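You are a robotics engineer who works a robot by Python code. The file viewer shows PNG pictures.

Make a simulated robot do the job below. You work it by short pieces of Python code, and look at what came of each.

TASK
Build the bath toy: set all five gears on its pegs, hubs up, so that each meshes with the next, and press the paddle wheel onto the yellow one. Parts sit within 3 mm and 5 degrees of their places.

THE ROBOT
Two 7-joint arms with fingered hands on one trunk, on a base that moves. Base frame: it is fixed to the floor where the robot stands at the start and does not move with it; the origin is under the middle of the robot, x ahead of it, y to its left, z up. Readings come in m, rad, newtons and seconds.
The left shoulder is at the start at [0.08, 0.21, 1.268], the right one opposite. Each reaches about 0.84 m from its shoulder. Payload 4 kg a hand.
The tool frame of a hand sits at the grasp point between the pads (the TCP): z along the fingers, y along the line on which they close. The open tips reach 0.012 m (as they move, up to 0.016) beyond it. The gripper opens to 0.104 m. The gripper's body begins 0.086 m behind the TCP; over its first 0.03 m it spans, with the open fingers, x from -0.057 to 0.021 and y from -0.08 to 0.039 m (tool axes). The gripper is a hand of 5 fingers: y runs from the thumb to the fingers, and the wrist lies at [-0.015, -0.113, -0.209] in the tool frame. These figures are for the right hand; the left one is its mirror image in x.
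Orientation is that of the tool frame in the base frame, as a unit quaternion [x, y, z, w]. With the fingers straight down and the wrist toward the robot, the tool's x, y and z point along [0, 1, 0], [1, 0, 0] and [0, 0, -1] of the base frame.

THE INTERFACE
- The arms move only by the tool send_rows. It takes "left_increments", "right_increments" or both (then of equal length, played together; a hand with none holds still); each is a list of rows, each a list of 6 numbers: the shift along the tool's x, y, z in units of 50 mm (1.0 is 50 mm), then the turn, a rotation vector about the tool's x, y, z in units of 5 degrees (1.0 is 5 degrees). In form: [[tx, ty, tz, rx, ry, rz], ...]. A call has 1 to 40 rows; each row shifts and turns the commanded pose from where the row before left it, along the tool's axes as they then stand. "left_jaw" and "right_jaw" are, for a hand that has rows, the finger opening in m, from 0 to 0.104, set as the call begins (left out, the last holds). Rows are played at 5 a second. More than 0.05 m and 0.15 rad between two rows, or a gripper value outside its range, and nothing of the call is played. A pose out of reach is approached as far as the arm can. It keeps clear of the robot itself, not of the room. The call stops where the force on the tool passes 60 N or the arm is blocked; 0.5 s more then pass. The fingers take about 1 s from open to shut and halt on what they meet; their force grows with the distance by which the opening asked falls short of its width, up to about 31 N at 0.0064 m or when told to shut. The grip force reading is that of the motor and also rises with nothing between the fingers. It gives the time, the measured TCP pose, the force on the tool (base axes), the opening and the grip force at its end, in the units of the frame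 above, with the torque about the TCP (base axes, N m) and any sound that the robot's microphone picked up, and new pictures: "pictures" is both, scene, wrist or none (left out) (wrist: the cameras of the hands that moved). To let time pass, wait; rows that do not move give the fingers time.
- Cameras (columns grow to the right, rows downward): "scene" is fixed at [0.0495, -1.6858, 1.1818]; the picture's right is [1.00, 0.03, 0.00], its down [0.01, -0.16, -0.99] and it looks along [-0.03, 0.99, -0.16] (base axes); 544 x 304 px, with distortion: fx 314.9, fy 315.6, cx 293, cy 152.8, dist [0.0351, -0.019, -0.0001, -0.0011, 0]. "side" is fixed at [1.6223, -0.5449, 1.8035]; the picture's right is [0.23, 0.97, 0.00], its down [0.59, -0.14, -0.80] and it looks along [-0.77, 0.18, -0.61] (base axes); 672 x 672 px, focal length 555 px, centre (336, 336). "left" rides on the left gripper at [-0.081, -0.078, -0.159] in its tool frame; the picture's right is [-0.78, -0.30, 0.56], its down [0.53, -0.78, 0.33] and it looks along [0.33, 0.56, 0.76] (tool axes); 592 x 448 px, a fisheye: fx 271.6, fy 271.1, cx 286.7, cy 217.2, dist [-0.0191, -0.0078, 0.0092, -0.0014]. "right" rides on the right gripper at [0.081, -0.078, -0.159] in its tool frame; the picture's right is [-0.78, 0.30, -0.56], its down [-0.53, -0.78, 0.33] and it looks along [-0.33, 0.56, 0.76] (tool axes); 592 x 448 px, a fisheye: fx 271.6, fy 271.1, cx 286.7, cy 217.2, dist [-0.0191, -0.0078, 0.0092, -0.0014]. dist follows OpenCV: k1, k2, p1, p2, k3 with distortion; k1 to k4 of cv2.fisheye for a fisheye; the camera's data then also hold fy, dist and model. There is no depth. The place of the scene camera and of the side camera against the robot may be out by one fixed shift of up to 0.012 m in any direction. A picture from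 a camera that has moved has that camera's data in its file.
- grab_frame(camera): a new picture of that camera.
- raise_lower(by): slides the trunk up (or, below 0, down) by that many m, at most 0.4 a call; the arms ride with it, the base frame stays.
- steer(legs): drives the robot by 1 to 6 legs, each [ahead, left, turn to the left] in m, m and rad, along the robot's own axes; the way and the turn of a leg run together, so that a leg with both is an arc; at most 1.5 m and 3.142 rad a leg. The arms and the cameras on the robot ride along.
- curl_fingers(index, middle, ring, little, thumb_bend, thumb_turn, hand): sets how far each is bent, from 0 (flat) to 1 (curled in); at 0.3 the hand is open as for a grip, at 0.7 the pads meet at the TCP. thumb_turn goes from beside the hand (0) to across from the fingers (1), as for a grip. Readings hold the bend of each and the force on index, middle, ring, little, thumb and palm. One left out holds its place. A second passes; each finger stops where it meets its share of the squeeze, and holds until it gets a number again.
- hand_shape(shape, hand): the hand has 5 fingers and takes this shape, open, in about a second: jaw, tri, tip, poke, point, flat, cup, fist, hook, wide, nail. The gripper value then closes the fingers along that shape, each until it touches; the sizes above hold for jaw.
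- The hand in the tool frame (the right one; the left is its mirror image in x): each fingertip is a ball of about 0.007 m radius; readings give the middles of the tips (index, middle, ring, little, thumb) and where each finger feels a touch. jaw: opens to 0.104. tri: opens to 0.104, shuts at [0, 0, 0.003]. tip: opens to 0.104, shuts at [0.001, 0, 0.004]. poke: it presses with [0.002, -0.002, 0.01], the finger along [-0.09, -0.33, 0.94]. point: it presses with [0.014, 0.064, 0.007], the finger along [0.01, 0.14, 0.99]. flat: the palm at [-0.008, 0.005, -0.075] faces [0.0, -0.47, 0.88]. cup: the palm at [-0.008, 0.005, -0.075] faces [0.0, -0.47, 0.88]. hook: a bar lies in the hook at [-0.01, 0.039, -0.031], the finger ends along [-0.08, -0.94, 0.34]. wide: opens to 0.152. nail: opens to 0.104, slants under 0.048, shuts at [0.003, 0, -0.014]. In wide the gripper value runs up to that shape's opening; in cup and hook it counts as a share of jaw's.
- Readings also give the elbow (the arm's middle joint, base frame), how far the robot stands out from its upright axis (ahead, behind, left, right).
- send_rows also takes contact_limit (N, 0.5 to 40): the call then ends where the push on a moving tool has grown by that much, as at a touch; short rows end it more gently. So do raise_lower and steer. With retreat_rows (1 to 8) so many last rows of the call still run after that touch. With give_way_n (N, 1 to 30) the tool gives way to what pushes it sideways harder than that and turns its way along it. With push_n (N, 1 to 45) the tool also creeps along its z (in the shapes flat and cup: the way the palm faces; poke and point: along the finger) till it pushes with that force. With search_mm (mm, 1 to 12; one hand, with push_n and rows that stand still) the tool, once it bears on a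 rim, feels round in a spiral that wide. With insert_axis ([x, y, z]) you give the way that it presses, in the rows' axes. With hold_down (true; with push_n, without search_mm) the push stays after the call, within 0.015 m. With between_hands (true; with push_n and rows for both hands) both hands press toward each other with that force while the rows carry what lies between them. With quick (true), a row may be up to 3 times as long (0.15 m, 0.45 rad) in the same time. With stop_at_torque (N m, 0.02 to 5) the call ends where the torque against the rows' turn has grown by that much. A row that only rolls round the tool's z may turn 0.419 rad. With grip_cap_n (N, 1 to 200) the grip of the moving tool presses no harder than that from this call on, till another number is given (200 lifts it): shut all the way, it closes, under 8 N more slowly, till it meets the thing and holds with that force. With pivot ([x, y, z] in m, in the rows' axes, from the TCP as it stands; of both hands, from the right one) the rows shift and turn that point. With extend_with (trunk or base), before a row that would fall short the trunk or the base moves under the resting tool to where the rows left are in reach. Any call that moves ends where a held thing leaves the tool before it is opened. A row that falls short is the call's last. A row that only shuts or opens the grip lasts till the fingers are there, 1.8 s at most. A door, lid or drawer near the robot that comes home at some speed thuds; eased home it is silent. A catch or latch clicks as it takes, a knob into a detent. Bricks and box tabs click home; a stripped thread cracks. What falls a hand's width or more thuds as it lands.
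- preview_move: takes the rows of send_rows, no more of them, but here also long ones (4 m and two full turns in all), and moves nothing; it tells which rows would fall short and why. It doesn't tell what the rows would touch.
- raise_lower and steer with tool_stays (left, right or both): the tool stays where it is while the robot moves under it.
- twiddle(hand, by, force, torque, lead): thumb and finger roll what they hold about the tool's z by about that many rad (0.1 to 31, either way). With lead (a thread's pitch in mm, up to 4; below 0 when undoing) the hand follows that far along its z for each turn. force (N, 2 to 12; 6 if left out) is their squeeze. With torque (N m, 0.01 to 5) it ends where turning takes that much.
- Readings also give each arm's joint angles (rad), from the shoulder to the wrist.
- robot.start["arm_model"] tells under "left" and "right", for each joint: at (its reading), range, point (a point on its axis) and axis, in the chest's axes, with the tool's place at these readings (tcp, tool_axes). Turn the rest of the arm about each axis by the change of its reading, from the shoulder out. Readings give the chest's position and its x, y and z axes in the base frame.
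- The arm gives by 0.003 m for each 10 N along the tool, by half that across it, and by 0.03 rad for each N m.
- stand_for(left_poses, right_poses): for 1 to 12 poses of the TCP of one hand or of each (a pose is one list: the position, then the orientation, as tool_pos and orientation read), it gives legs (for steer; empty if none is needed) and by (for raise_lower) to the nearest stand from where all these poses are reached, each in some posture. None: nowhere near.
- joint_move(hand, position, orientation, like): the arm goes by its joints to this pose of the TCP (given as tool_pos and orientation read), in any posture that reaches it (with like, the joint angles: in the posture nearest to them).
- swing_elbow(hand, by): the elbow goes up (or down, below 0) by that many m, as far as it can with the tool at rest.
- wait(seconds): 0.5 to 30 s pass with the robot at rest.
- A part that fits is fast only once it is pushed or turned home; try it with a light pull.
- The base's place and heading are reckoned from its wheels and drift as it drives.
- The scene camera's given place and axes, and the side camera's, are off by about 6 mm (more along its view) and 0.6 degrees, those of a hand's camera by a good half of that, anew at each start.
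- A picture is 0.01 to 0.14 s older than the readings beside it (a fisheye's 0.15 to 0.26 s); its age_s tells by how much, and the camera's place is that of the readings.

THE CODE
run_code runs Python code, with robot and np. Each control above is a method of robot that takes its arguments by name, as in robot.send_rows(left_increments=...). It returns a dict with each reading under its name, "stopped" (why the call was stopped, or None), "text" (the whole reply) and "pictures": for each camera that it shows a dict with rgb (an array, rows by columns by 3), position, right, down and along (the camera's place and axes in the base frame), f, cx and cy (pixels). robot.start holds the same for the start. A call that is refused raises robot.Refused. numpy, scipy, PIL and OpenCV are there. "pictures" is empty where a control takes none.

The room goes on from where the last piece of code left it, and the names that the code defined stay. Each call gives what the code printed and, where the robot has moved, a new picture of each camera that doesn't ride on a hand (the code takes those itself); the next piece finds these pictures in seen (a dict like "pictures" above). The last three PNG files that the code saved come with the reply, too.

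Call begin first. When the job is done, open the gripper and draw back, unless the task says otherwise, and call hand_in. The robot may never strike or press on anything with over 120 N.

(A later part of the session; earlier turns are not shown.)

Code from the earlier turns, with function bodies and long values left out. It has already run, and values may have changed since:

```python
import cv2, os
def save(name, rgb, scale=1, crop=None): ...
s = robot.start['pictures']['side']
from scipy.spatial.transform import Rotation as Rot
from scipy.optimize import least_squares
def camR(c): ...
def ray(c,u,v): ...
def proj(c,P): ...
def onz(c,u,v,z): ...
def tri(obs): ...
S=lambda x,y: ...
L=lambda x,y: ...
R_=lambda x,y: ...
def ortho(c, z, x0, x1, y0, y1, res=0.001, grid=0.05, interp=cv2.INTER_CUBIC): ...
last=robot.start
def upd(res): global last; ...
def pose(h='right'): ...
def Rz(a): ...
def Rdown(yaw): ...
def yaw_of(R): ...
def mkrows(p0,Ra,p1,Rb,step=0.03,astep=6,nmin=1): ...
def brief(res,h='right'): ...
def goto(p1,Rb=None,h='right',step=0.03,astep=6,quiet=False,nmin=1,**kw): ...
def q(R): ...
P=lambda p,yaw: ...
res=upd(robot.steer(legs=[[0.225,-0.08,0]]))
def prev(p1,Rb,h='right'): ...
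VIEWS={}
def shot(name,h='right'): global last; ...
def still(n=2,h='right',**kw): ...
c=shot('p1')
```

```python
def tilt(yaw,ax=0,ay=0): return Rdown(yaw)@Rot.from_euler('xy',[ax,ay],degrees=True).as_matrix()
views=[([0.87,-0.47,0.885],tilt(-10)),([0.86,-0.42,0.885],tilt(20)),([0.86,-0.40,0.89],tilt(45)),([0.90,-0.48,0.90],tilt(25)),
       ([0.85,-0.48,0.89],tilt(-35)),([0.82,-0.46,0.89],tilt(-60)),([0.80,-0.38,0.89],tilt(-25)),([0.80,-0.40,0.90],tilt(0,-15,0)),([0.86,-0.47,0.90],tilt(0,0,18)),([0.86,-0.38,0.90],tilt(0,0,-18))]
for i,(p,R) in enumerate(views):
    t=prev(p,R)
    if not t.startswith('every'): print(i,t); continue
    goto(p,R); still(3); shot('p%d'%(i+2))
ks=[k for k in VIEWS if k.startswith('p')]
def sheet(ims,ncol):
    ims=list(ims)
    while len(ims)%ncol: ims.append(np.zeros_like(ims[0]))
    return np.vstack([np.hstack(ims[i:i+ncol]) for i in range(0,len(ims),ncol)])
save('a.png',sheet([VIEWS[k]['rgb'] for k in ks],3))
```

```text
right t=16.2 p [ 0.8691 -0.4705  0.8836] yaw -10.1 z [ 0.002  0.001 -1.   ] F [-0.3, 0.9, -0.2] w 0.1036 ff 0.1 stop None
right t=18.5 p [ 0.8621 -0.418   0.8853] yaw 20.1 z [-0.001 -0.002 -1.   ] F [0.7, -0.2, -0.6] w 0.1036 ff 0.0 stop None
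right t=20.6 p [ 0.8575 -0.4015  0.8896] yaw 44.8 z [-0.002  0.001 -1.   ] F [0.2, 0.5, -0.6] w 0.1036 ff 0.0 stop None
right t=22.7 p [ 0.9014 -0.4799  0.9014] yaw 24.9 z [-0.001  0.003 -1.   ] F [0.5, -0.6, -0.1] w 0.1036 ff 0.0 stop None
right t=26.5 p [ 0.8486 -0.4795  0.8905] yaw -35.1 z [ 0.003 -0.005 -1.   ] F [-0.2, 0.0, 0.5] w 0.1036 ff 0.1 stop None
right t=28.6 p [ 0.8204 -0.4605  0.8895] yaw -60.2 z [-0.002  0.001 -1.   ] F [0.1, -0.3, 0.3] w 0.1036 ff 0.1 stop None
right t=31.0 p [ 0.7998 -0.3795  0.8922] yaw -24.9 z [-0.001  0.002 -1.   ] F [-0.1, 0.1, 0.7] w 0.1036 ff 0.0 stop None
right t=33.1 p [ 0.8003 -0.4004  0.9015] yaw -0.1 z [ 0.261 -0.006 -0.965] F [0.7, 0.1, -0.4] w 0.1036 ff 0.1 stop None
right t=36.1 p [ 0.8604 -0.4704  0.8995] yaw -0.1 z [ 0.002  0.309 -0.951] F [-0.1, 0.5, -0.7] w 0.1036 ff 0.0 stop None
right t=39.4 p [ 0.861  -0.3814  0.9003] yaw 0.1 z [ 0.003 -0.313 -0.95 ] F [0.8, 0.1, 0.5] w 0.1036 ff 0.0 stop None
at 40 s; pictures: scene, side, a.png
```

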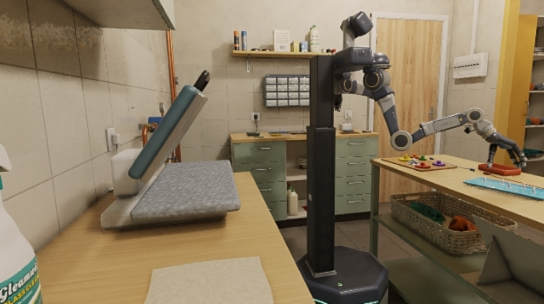

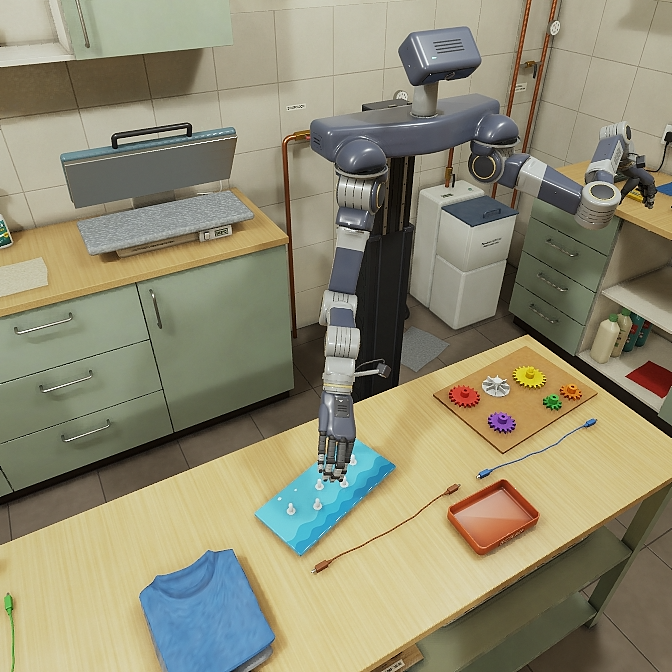

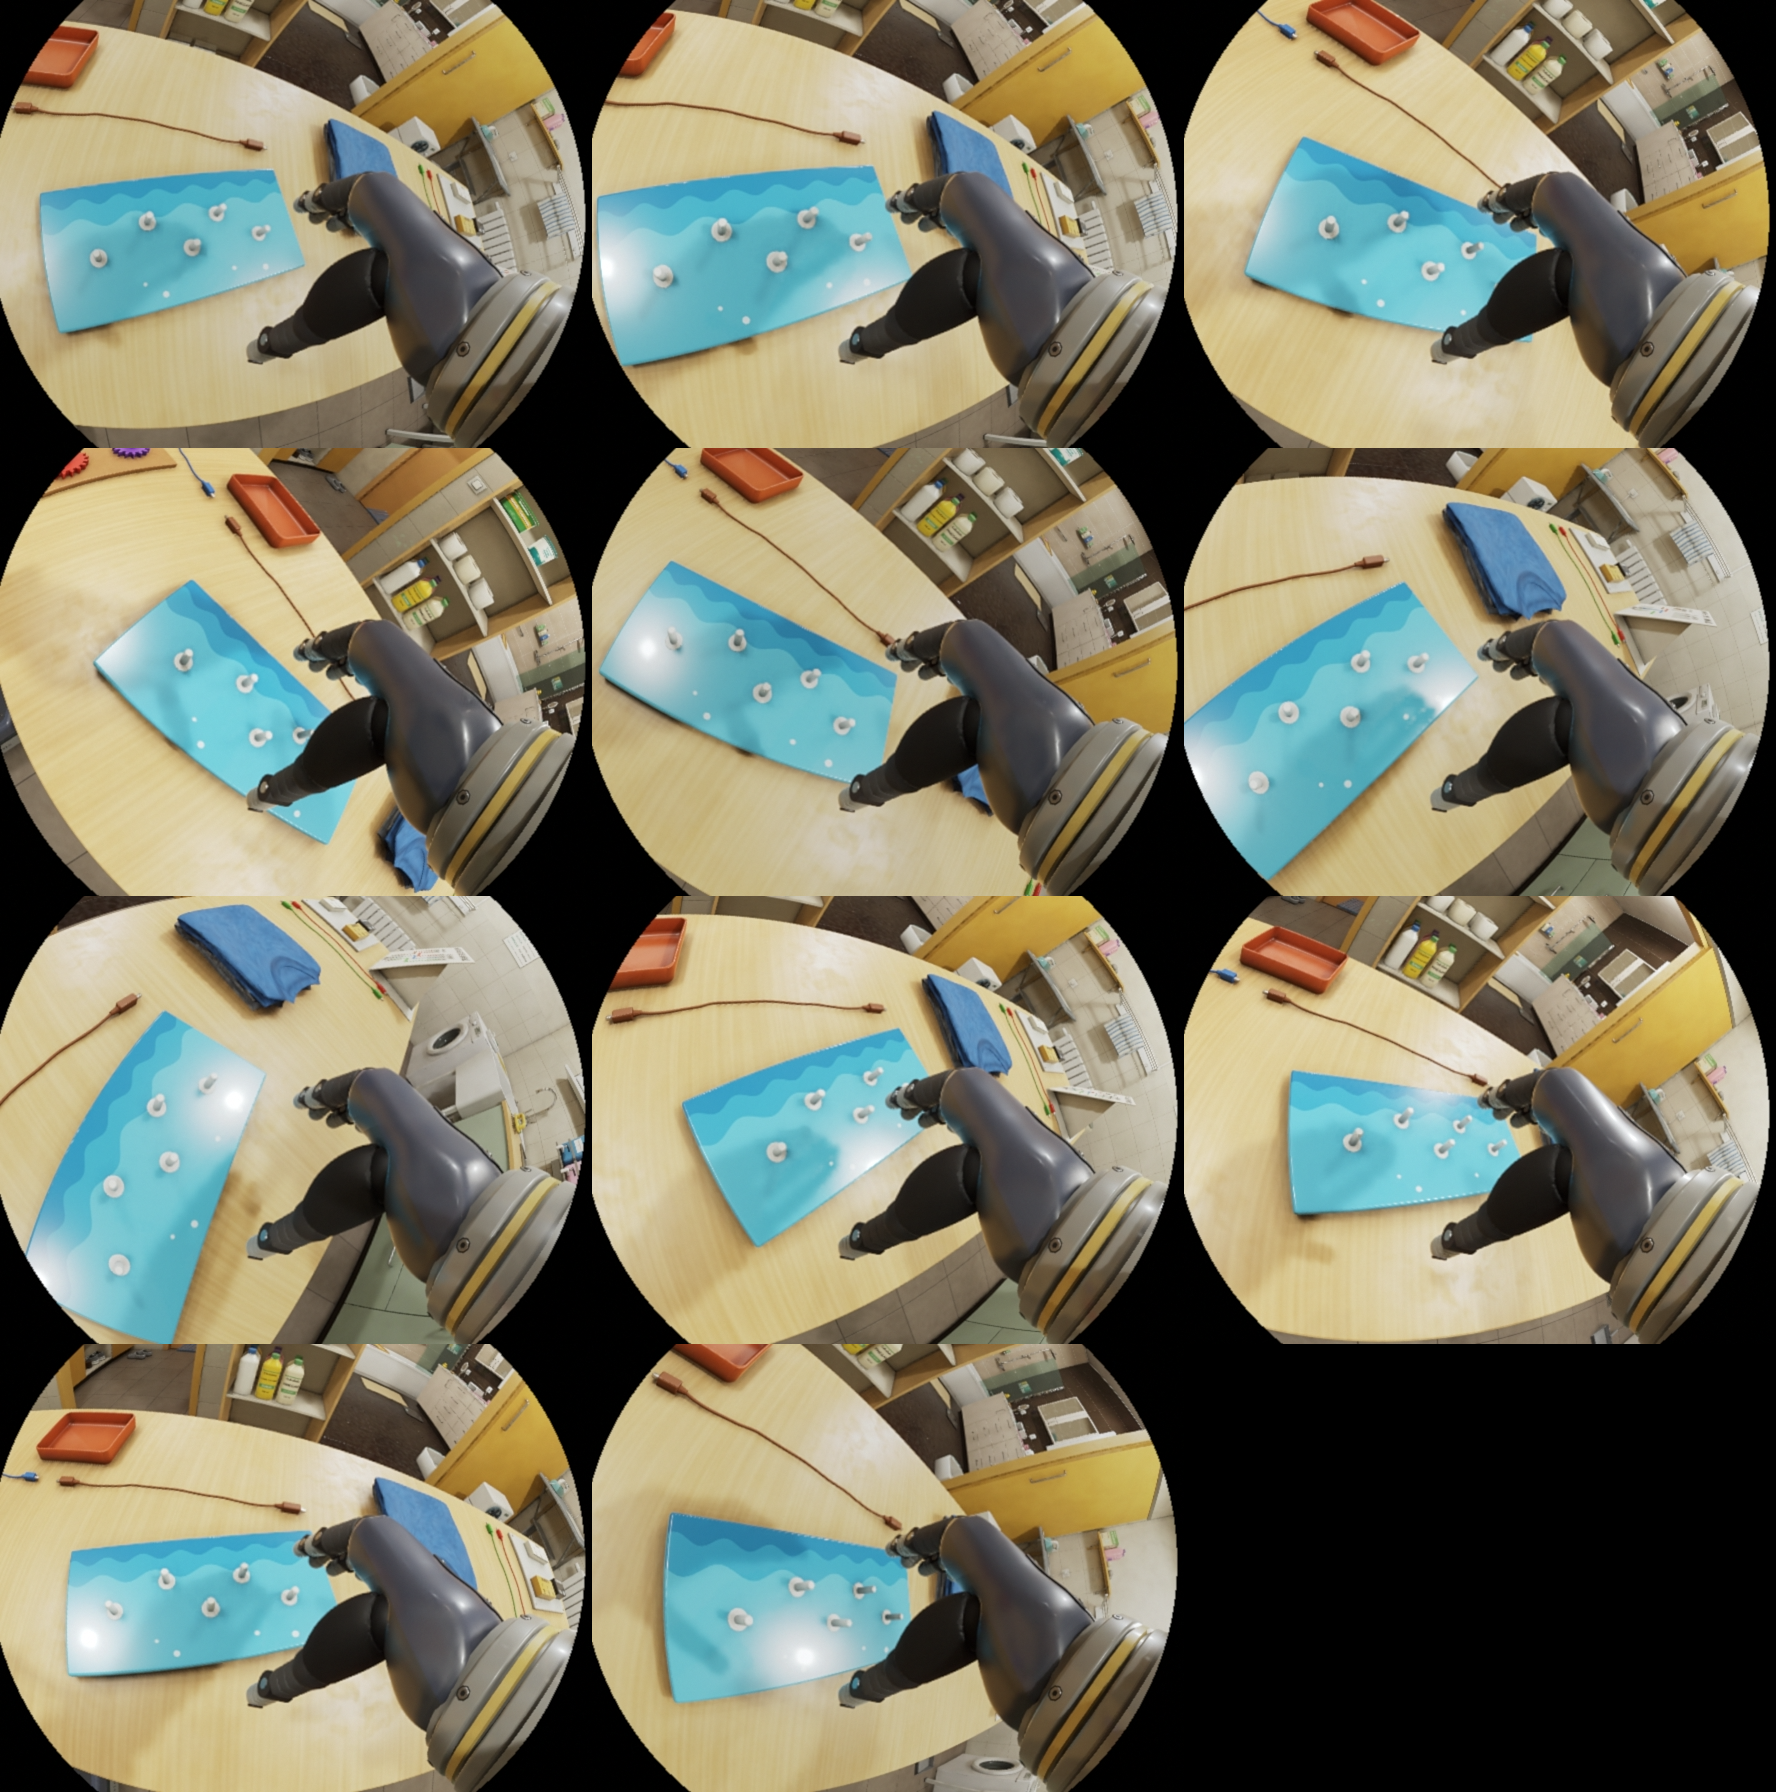

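```python
save('a.png',VIEWS['p11']['rgb'],6,(120,215,320,325))
save('b.png',sheet([ortho(VIEWS[k],0.814,0.74,0.98,-0.56,-0.26,0.0005) for k in ['p2','p5','p6','p7','p8','p10']],3))
c=VIEWS['p2']; print(c['tR'].T@(c['position']-c['tp']), c['tR'].T@camR(c))
c=VIEWS['p7']; print(c['tR'].T@(c['position']-c['tp']), c['tR'].T@camR(c))
```

```text
[ 0.0834 -0.0779 -0.1586] [[-0.7757 -0.5354 -0.3341]
 [ 0.2962 -0.7763  0.5564]
 [-0.5572  0.3326  0.7608]]
[ 0.0808 -0.0784 -0.1603] [[-0.7763 -0.5345 -0.3341]
 [ 0.2963 -0.7773  0.555 ]
 [-0.5563  0.3319  0.7618]]
at 40 s; pictures: a.png, b.png
```

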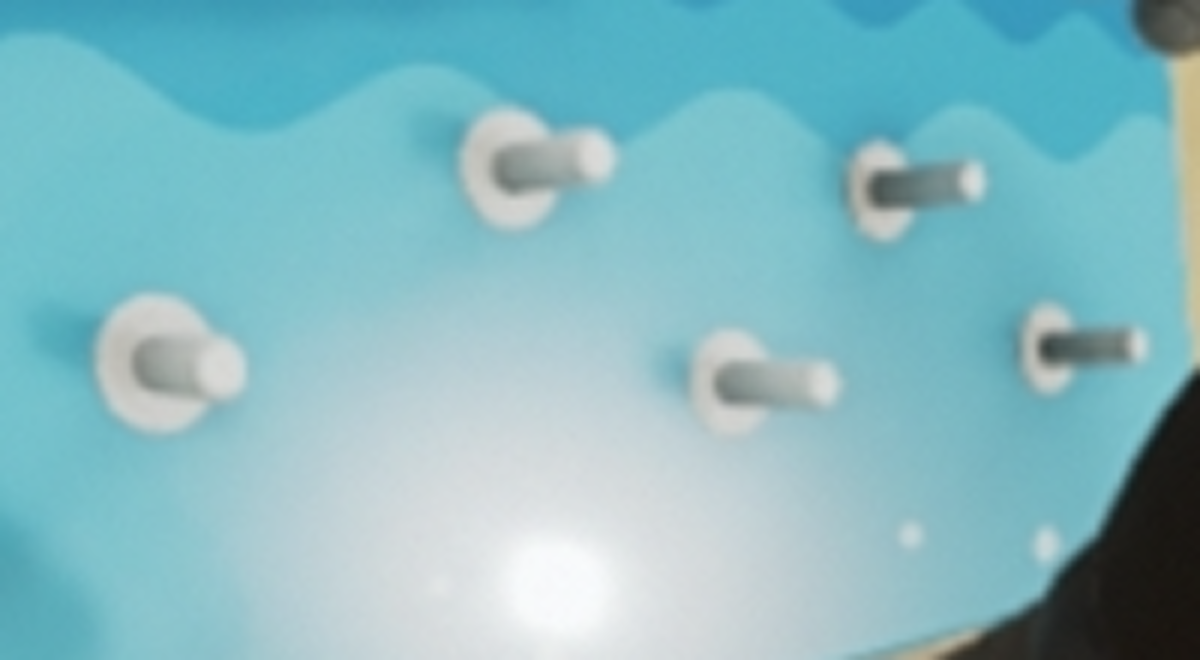

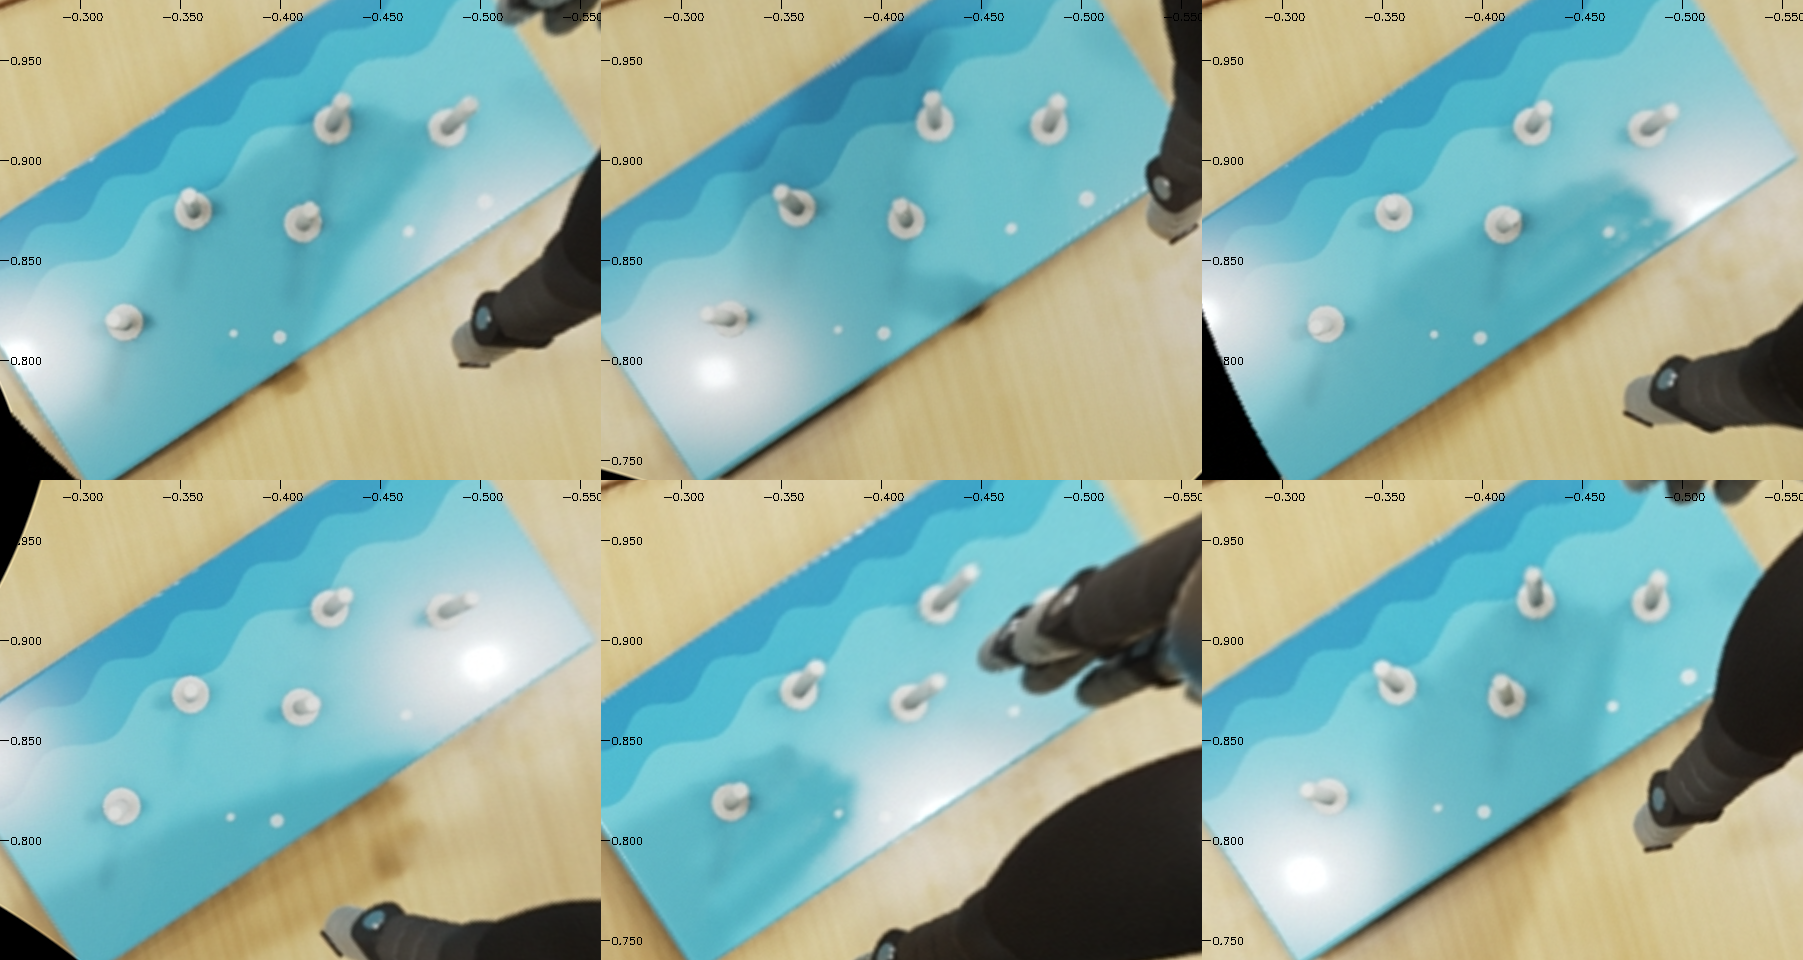

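```python
from scipy.ndimage import map_coordinates, gaussian_filter1d
def samp(c,P,img=None):
    uv=proj(c,P.reshape(-1,3))
    im=c['rgb'].astype(np.float32) if img is None else img
    if im.ndim==2: return map_coordinates(im,[uv[:,1],uv[:,0]],order=3,mode='nearest').reshape(P.shape[:-1])
    return np.stack([map_coordinates(im[...,k],[uv[:,1],uv[:,0]],order=3,mode='nearest') for k in range(3)],-1).reshape(P.shape[:-1]+(3,))
def fitcirc(c,ctr,r,img,w=0.003,excl=None,it=3,minc=20,fixr=False):
    ctr=np.array(ctr,float)
    for k in range(it):
        th=np.linspace(0,2*np.pi,48,endpoint=False)
        if excl is not None:
            away=np.arctan2(*(ctr-c['position'])[[1,0]])
            th=th[np.abs((th-away+np.pi)%(2*np.pi)-np.pi)>excl]
        rs=np.arange(max(r-w,0.0002),r+w,0.0001)
        Pp=ctr+np.stack([np.cos(th)[:,None]*rs,np.sin(th)[:,None]*rs,0*th[:,None]*rs],-1)
        v=samp(c,Pp,img); g=-gaussian_filter1d(v,3,axis=1,order=1,mode='nearest')
        j=g.argmax(1); ok=(j>1)&(j<len(rs)-2)&(g.max(1)*20>minc)
        if ok.sum()<0.6*len(th): return None
        pts=Pp[np.arange(len(th)),j][ok,:2]
        f=least_squares(lambda x:(np.linalg.norm(pts-x[:2],axis=1)-(r if fixr else x[2]))*1000,[ctr[0],ctr[1],r],loss='soft_l1',f_scale=0.15,x_scale=1e-3)
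        ctr[:2]=f.x[:2]; 
        if not fixr: r=f.x[2]
        w=max(w*0.7,0.0015)
    return ctr,r,np.sqrt(np.mean(f.fun**2))
PEG0=np.array([[0.8195,-0.3235],[0.8755,-0.357],[0.869,-0.412],[0.918,-0.4265],[0.9165,-0.484]])
DOT0=np.array([[0.8137,-0.3775],[0.812,-0.4005],[0.865,-0.4645],[0.880,-0.503]])
OBS=[]
for k in ks:
    c=VIEWS[k]; img=c['rgb'][...,0].astype(np.float32)
    out=[]
    for i,p in enumerate(PEG0):
        f=fitcirc(c,[*p,0.815],0.009,img,0.004,excl=0.9,fixr=False)
        if f and f[2]<0.25 and 0.0083<f[1]<0.0097: OBS.append((k,i,proj(c,f[0])[0])); out.append('P%d %.1f %.2f'%(i,f[1]*1e3,f[2]))
    for i,p in enumerate(DOT0):
        # centroid first
        g=np.arange(-0.006,0.006,0.0003); Pp=np.stack(np.meshgrid(g+p[0],g+p[1],[0.814],indexing='ij'),-1)[:,:,0]
        v=samp(c,Pp,img); v=cv2.GaussianBlur(v,(0,0),4)-cv2.GaussianBlur(v,(0,0),12); a=np.unravel_index(v.argmax(),v.shape)
        f=fitcirc(c,Pp[a],[0.0022,0.0034,0.0027,0.0038][i],img,0.002)
        if f and f[2]<0.2: OBS.append((k,5+i,proj(c,f[0])[0])); out.append('D%d %.1f %.2f'%(i,f[1]*1e3,f[2]))
    print(k,out)
```

```text
p1 ['P0 9.1 0.09', 'P1 9.3 0.22', 'P2 9.1 0.10', 'P3 9.2 0.16', 'P4 9.2 0.16', 'D0 2.0 0.10', 'D1 3.2 0.09', 'D2 2.4 0.12']
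p2 ['P0 9.0 0.12', 'P1 9.2 0.11', 'P2 9.2 0.14', 'P3 9.2 0.14', 'P4 9.2 0.15', 'D0 1.9 0.07', 'D1 3.2 0.07', 'D2 2.6 0.20']
p3 ['P0 9.2 0.17', 'P1 9.3 0.14', 'P2 9.3 0.13', 'P3 9.4 0.19', 'D0 2.0 0.07', 'D1 3.3 0.11', 'D2 2.6 0.19']
p4 ['P0 9.2 0.15', 'P1 9.2 0.13', 'P2 9.3 0.12', 'P3 9.3 0.20', 'D0 1.9 0.11', 'D1 3.3 0.10', 'D2 1.3 0.12', 'D3 3.8 0.15']
p5 ['P1 9.0 0.13', 'P2 9.1 0.14', 'P3 9.3 0.16', 'P4 9.2 0.14', 'D0 1.8 0.03', 'D1 3.1 0.12', 'D2 2.6 0.14', 'D3 3.8 0.11']
p6 ['P0 9.0 0.10', 'P1 9.2 0.08', 'P2 9.2 0.12', 'P3 9.2 0.11', 'P4 9.1 0.15', 'D0 1.9 0.06', 'D1 3.2 0.10', 'D2 2.7 0.12']
p7 ['P0 9.2 0.08', 'P1 9.2 0.08', 'P2 9.2 0.08', 'P3 9.2 0.09', 'D0 1.9 0.06', 'D1 3.2 0.10']
p8 ['P0 9.2 0.11', 'P1 9.2 0.17', 'P2 9.0 0.14', 'P3 9.3 0.19', 'D0 1.9 0.12']
p9 ['P0 9.1 0.11', 'P1 9.1 0.18', 'P2 9.3 0.15', 'P3 9.2 0.22', 'D0 2.0 0.12', 'D1 3.1 0.15', 'D2 2.4 0.12']
p10 ['P0 8.7 0.12', 'P1 9.3 0.14', 'P2 9.2 0.15', 'P3 9.3 0.15', 'P4 9.3 0.16', 'D0 1.8 0.13', 'D1 3.2 0.06', 'D2 2.6 0.13', 'D3 3.8 0.16']
p11 ['P0 9.1 0.09', 'P1 9.2 0.15', 'P2 8.9 0.15', 'P4 9.3 0.16']
at 40 s; pictures: none, as the robot has not moved
```

```python
MP=np.mean([VIEWS[k]['tR'].T@(VIEWS[k]['position']-VIEWS[k]['tp']) for k in ks],0)
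MR=Rot.from_matrix([VIEWS[k]['tR'].T@camR(VIEWS[k]) for k in ks]).mean().as_matrix()
print(MP,MR)
print(np.array([VIEWS[k]['tR'].T@(VIEWS[k]['position']-VIEWS[k]['tp'])-[0.081,-0.078,-0.159] for k in ks])*1e3)
print(np.array([Rot.from_matrix(MR.T@VIEWS[k]['tR'].T@camR(VIEWS[k])).as_rotvec() for k in ks])*1e3)
def mkcam(c,p,R):
    d=dict(c); d['position']=p; d['right'],d['down'],d['along']=R.T; return d
def E(v): return Rot.from_rotvec(v).as_matrix()
MP0=np.array([0.081,-0.078,-0.159])
def ba(src):
    base={}
    for k in ks:
        c=VIEWS[k]
        if src=='tool': base[k]=(c['tp'],c['tR'])
        else:
            R=camR(c)@MR.T; base[k]=(c['position']-R@MP0,R)
    def unpack(x):
        cams={}
        for j,k in enumerate(ks):
            d=x[26+6*j:32+6*j]*1e-3; tp=base[k][0]+d[:3]; tR=base[k][1]@E(d[3:])
            cams[k]=mkcam(VIEWS[k],tp+tR@(MP0+x[:3]*1e-3),tR@MR@E(x[3:6]*1e-3))
        pts=np.c_[np.vstack([PEG0,DOT0])+x[6:24].reshape(9,2)*1e-3,[0.815+x[24]*1e-3]*5+[0.814+x[25]*1e-3]*4]
        return cams,pts
    def fun(x):
        cams,pts=unpack(x)
        r_=[(proj(cams[k],pts[i])[0]-uv)/0.15 for k,i,uv in OBS]
        pv=x[26:].reshape(-1,6)/[.8,.8,.8,2,2,2]
        return np.r_[np.ravel(r_),pv.ravel(),x[:3]/3,x[3:6]/6]
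    f=least_squares(fun,np.zeros(26+6*len(ks)),loss='soft_l1',f_scale=2)
    cams,pts=unpack(f.x)
    cov=np.linalg.inv(f.jac.T@f.jac)
    print(src,'cost',f.cost,'mount',f.x[:6],'sd',np.sqrt(np.diag(cov))[:6],'px rms',np.sqrt(np.mean(f.fun[:2*len(OBS)]**2))*.15)
    print(f.x[26:].reshape(-1,6).std(0)); print(pts); print('d',np.linalg.norm(np.diff(pts[:5],axis=0),axis=1)*1e3)
    return f,cams,pts
f1,cams1,pts1=ba('tool'); f2,cams2,pts2=ba('cam')
```

```text
[ 0.0818 -0.0779 -0.1586] [[-0.776  -0.5351 -0.3339]
 [ 0.2966 -0.7768  0.5556]
 [-0.5567  0.3321  0.7615]]
[[ 1.8153  0.0546  0.6461]
 [ 2.3938  0.0887  0.3545]
 [ 0.9491 -1.3168 -0.8   ]
 [ 0.1635  1.4701 -0.7916]
 [ 0.4744 -0.1894  1.6555]
 [ 1.1232  0.343   0.9558]
 [-0.1602 -0.3549 -1.3233]
 [ 1.6224  0.5257  0.9192]
 [-0.3983  0.3673  0.3396]
 [-0.8121  1.2899  0.9567]
 [ 1.475  -0.8486  1.9374]]
[[-1.4285  1.1492  0.2485]
 [ 0.799   0.707  -0.0696]
 [-1.8651 -1.9905  1.1767]
 [ 0.5135 -0.4189 -1.3355]
 [ 0.9098 -0.1555 -2.0968]
 [ 1.2949 -0.3577 -1.2376]
 [-0.6611 -0.214   0.5382]
 [-2.5058 -0.0235  1.0368]
 [-1.129  -0.1728  1.4726]
 [ 2.5325  0.5699 -0.2774]
 [ 1.5397  0.9067  0.5441]]
tool cost 123.99560173190532 mount [ 2.3594  3.6466  0.3704 -1.4077 -6.2359 -3.8766] sd [0.8217 0.8321 2.0103 3.0326 2.3402 3.4631] px rms 0.505824360575346
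[0.4644 0.4188 0.6256 0.5436 0.5653 1.4507]
[[ 0.8212 -0.3224  0.818 ]
 [ 0.8761 -0.3557  0.818 ]
 [ 0.8701 -0.4095  0.818 ]
 [ 0.9183 -0.4236  0.818 ]
 [ 0.9172 -0.4799  0.818 ]
 [ 0.816  -0.3757  0.8173]
 [ 0.8144 -0.3985  0.8173]
 [ 0.8666 -0.4614  0.8173]
 [ 0.8813 -0.499   0.8173]]
d [64.1951 54.1604 50.2378 56.3055]
cam cost 125.59121811753917 mount [ 1.7486  3.4463  2.4477 -0.3371 -5.7561 -3.5087] sd [0.8407 0.8331 2.0546 3.0126 2.322  3.4555] px rms 0.5035538360656863
[0.7085 0.4444 0.6643 0.7309 0.3785 1.0863]
[[ 0.8214 -0.3222  0.8161]
 [ 0.8761 -0.3554  0.8161]
 [ 0.8702 -0.4091  0.8161]
 [ 0.9183 -0.4232  0.8161]
 [ 0.9172 -0.4793  0.8161]
 [ 0.8162 -0.3755  0.8153]
 [ 0.8146 -0.3982  0.8153]
 [ 0.8667 -0.4609  0.8153]
 [ 0.8815 -0.4984  0.8153]]
d [64.0444 54.0381 50.1481 56.1728]
at 40 s; pictures: none, as the robot has not moved
```

```python
OBS=[o for o in OBS if not (o[0]=='p4' and o[1]==7)]
goto([0.80,-0.25,0.95],Rdown(10))
gv=[([0.76,-0.04,0.90],tilt(20)),([0.74,0.05,0.90],tilt(35)),([0.76,0.16,0.90],tilt(45)),([0.72,0.25,0.895],tilt(60)),([0.66,0.14,0.90],tilt(20)),([0.62,0.08,0.90],tilt(45)),([0.66,-0.02,0.895],tilt(50))]
for i,(p,R) in enumerate(gv):
    t=prev(p,R)
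    if not t.startswith('every'): print(i,t); continue
    goto(p,R); still(3); shot('g%d'%i)
gk=[k for k in VIEWS if k.startswith('g')]
save('a.png',sheet([VIEWS[k]['rgb'] for k in gk],3))
```

```text
right t=41.7 p [ 0.7986 -0.2468  0.9484] yaw 9.8 z [-0.001 -0.002 -1.   ] F [-0.6, 0.2, 0.0] w 0.1036 ff 0.1 stop None
right t=43.8 p [ 0.7597 -0.0421  0.9015] yaw 20.2 z [-0.003  0.002 -1.   ] F [0.0, 0.4, 0.1] w 0.1036 ff 0.0 stop None
right t=46.4 p [0.7414 0.0494 0.901 ] yaw 35.0 z [ 0.002  0.004 -1.   ] F [0.3, 0.5, 0.0] w 0.1036 ff 0.1 stop None
right t=48.5 p [0.758  0.1592 0.9002] yaw 45.0 z [ 0.003 -0.008 -1.   ] F [0.7, 0.6, -0.3] w 0.1036 ff 0.0 stop None
right t=50.6 p [0.7184 0.2513 0.895 ] yaw 60.0 z [-0.005  0.005 -1.   ] F [0.1, -0.2, -0.9] w 0.1036 ff 0.0 stop None
right t=53.2 p [0.6613 0.1381 0.8998] yaw 19.8 z [ 0.003  0.    -1.   ] F [0.3, 0.0, -1.0] w 0.1036 ff 0.0 stop None
right t=55.4 p [0.624  0.0801 0.8993] yaw 44.9 z [ 0.001  0.002 -1.   ] F [0.6, -0.3, 0.2] w 0.1036 ff 0.1 stop None
right t=57.5 p [ 0.6578 -0.0183  0.8952] yaw 50.1 z [ 0.001  0.008 -1.   ] F [-0.2, 0.1, -0.9] w 0.1036 ff 0.1 stop None
at 58 s; pictures: scene, side, a.png
```

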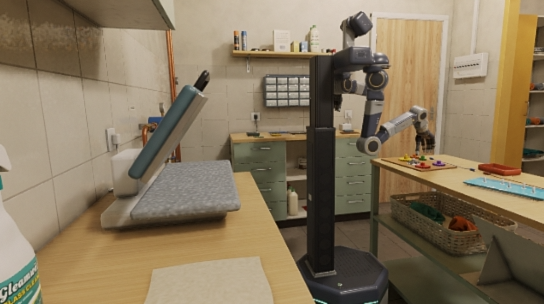

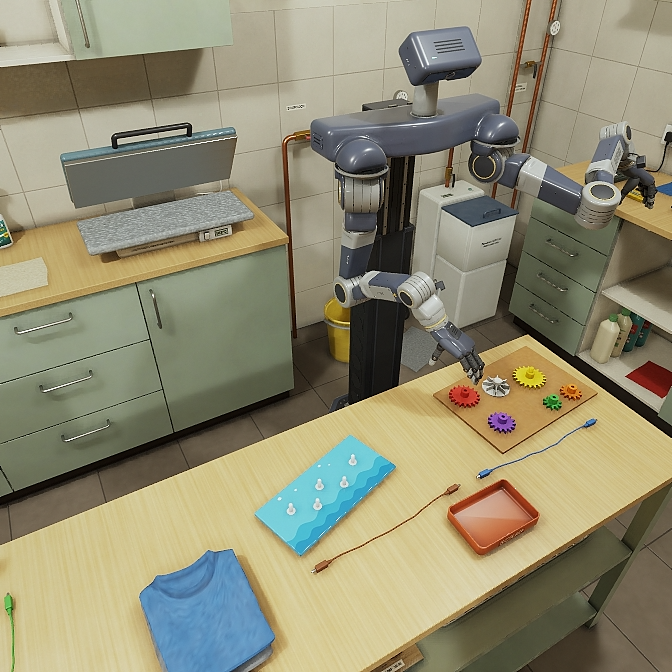

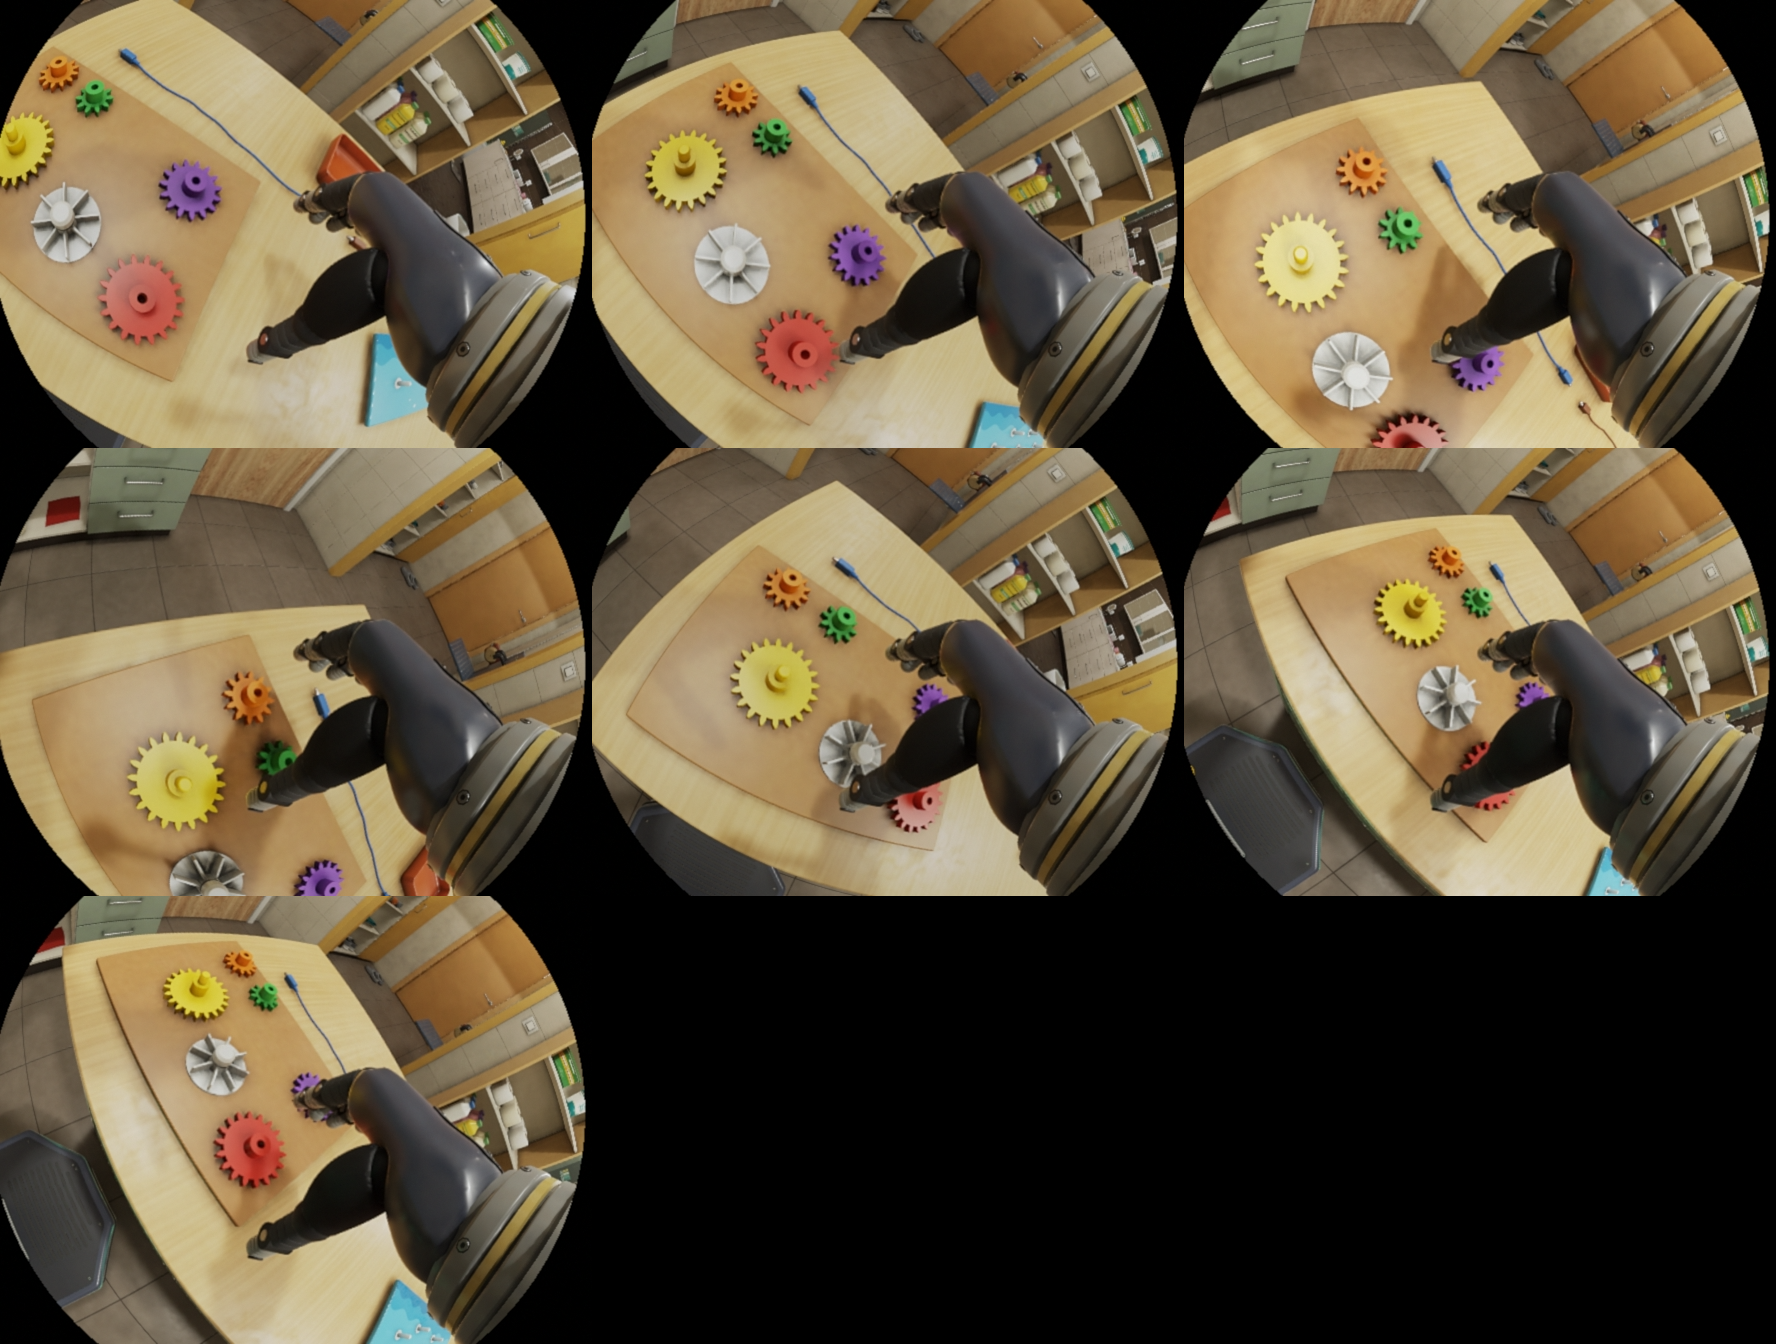

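```python
def avgpose(c):
    R=camR(c)@MR.T; p=c['position']-R@MP0
    Rm=Rot.from_matrix([R,c['tR']]).mean().as_matrix()
    return (p+c['tp'])/2,Rm
def ba(keys):
    base={k:avgpose(VIEWS[k]) for k in keys}
    def unpack(x):
        cams={}
        for j,k in enumerate(keys):
            d=x[26+6*j:32+6*j]*1e-3; tp=base[k][0]+d[:3]; tR=base[k][1]@E(d[3:])
            cams[k]=mkcam(VIEWS[k],tp+tR@(MP0+x[:3]*1e-3),tR@MR@E(x[3:6]*1e-3))
        pts=np.c_[np.vstack([PEG0,DOT0])+x[6:24].reshape(9,2)*1e-3,[0.815+x[24]*1e-3]*5+[0.814+x[25]*1e-3]*4]
        return cams,pts
    def fun(x):
        cams,pts=unpack(x)
        r_=[(proj(cams[k],pts[i])[0]-uv)/0.12 for k,i,uv in OBS]
        pv=x[26:].reshape(-1,6)/[.6,.6,.6,1.2,1.2,1.2]
        return np.r_[np.ravel(r_),pv.ravel(),x[:3]/2.5,x[3:6]/5]
    f=least_squares(fun,np.zeros(26+6*len(keys)),loss='soft_l1',f_scale=2)
    cams,pts=unpack(f.x)
    cov=np.linalg.inv(f.jac.T@f.jac)
    print('cost',f.cost,'mount',f.x[:6],'sd',np.sqrt(np.diag(cov))[:6],'px rms',np.sqrt(np.mean(f.fun[:2*len(OBS)]**2))*.12)
    print(f.x[26:].reshape(-1,6).std(0)); print(pts); print('d',np.linalg.norm(np.diff(pts[:5],axis=0),axis=1)*1e3)
    return f,cams,pts
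f3,cams3,pts3=ba(ks)
MPc=MP0+f3.x[:3]*1e-3; MRc=MR@E(f3.x[3:6]*1e-3)
def cal(c):
    if isinstance(c,str): c=VIEWS[c]
    p,R=avgpose(c); return mkcam(c,p+R@MPc,R@MRc)
G0=dict(red=[0.681,0.014],purple=[0.790,0.065],green=[0.756,0.221],orange=[0.732,0.290],yellow=[0.653,0.217],wheel=[0.666,0.11])
best=dict(red=['g0','g6'],purple=['g0','g1'],green=['g2','g4'],orange=['g2','g3'],yellow=['g2','g3'],wheel=['g1','g6'])
ims=[]
for n,p in G0.items():
    for k in best[n]: ims.append(ortho(cal(k),0.816,p[0]-.055,p[0]+.055,p[1]-.055,p[1]+.055,0.00025,0.02)[:440,:440])
save('a.png',sheet(ims,4))
save('b.png',np.hstack([cv2.resize(VIEWS[k]['rgb'][y-50:y+50,x-50:x+50],None,fx=6,fy=6,interpolation=cv2.INTER_CUBIC) for k,x,y in [('g5',228,163),('g1',94,168),('g5',265,250)]]))
```

```text
cost 38.66794521053535 mount [ 2.2248  3.5336  1.6438 -0.7251 -5.4656 -4.4511] sd [0.6206 0.6397 1.5958 2.3575 1.8141 2.7314] px rms 0.07301912092864725
[0.3439 0.2661 0.5151 0.3307 0.2697 0.964 ]
[[ 0.8213 -0.3223  0.817 ]
 [ 0.8761 -0.3555  0.817 ]
 [ 0.8702 -0.4093  0.817 ]
 [ 0.9184 -0.4233  0.817 ]
 [ 0.9172 -0.4795  0.817 ]
 [ 0.8161 -0.3756  0.8163]
 [ 0.8145 -0.3983  0.8163]
 [ 0.8667 -0.4612  0.8163]
 [ 0.8814 -0.4986  0.8163]]
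d [64.0879 54.0723 50.1829 56.2529]
at 58 s; pictures: a.png, b.png
```

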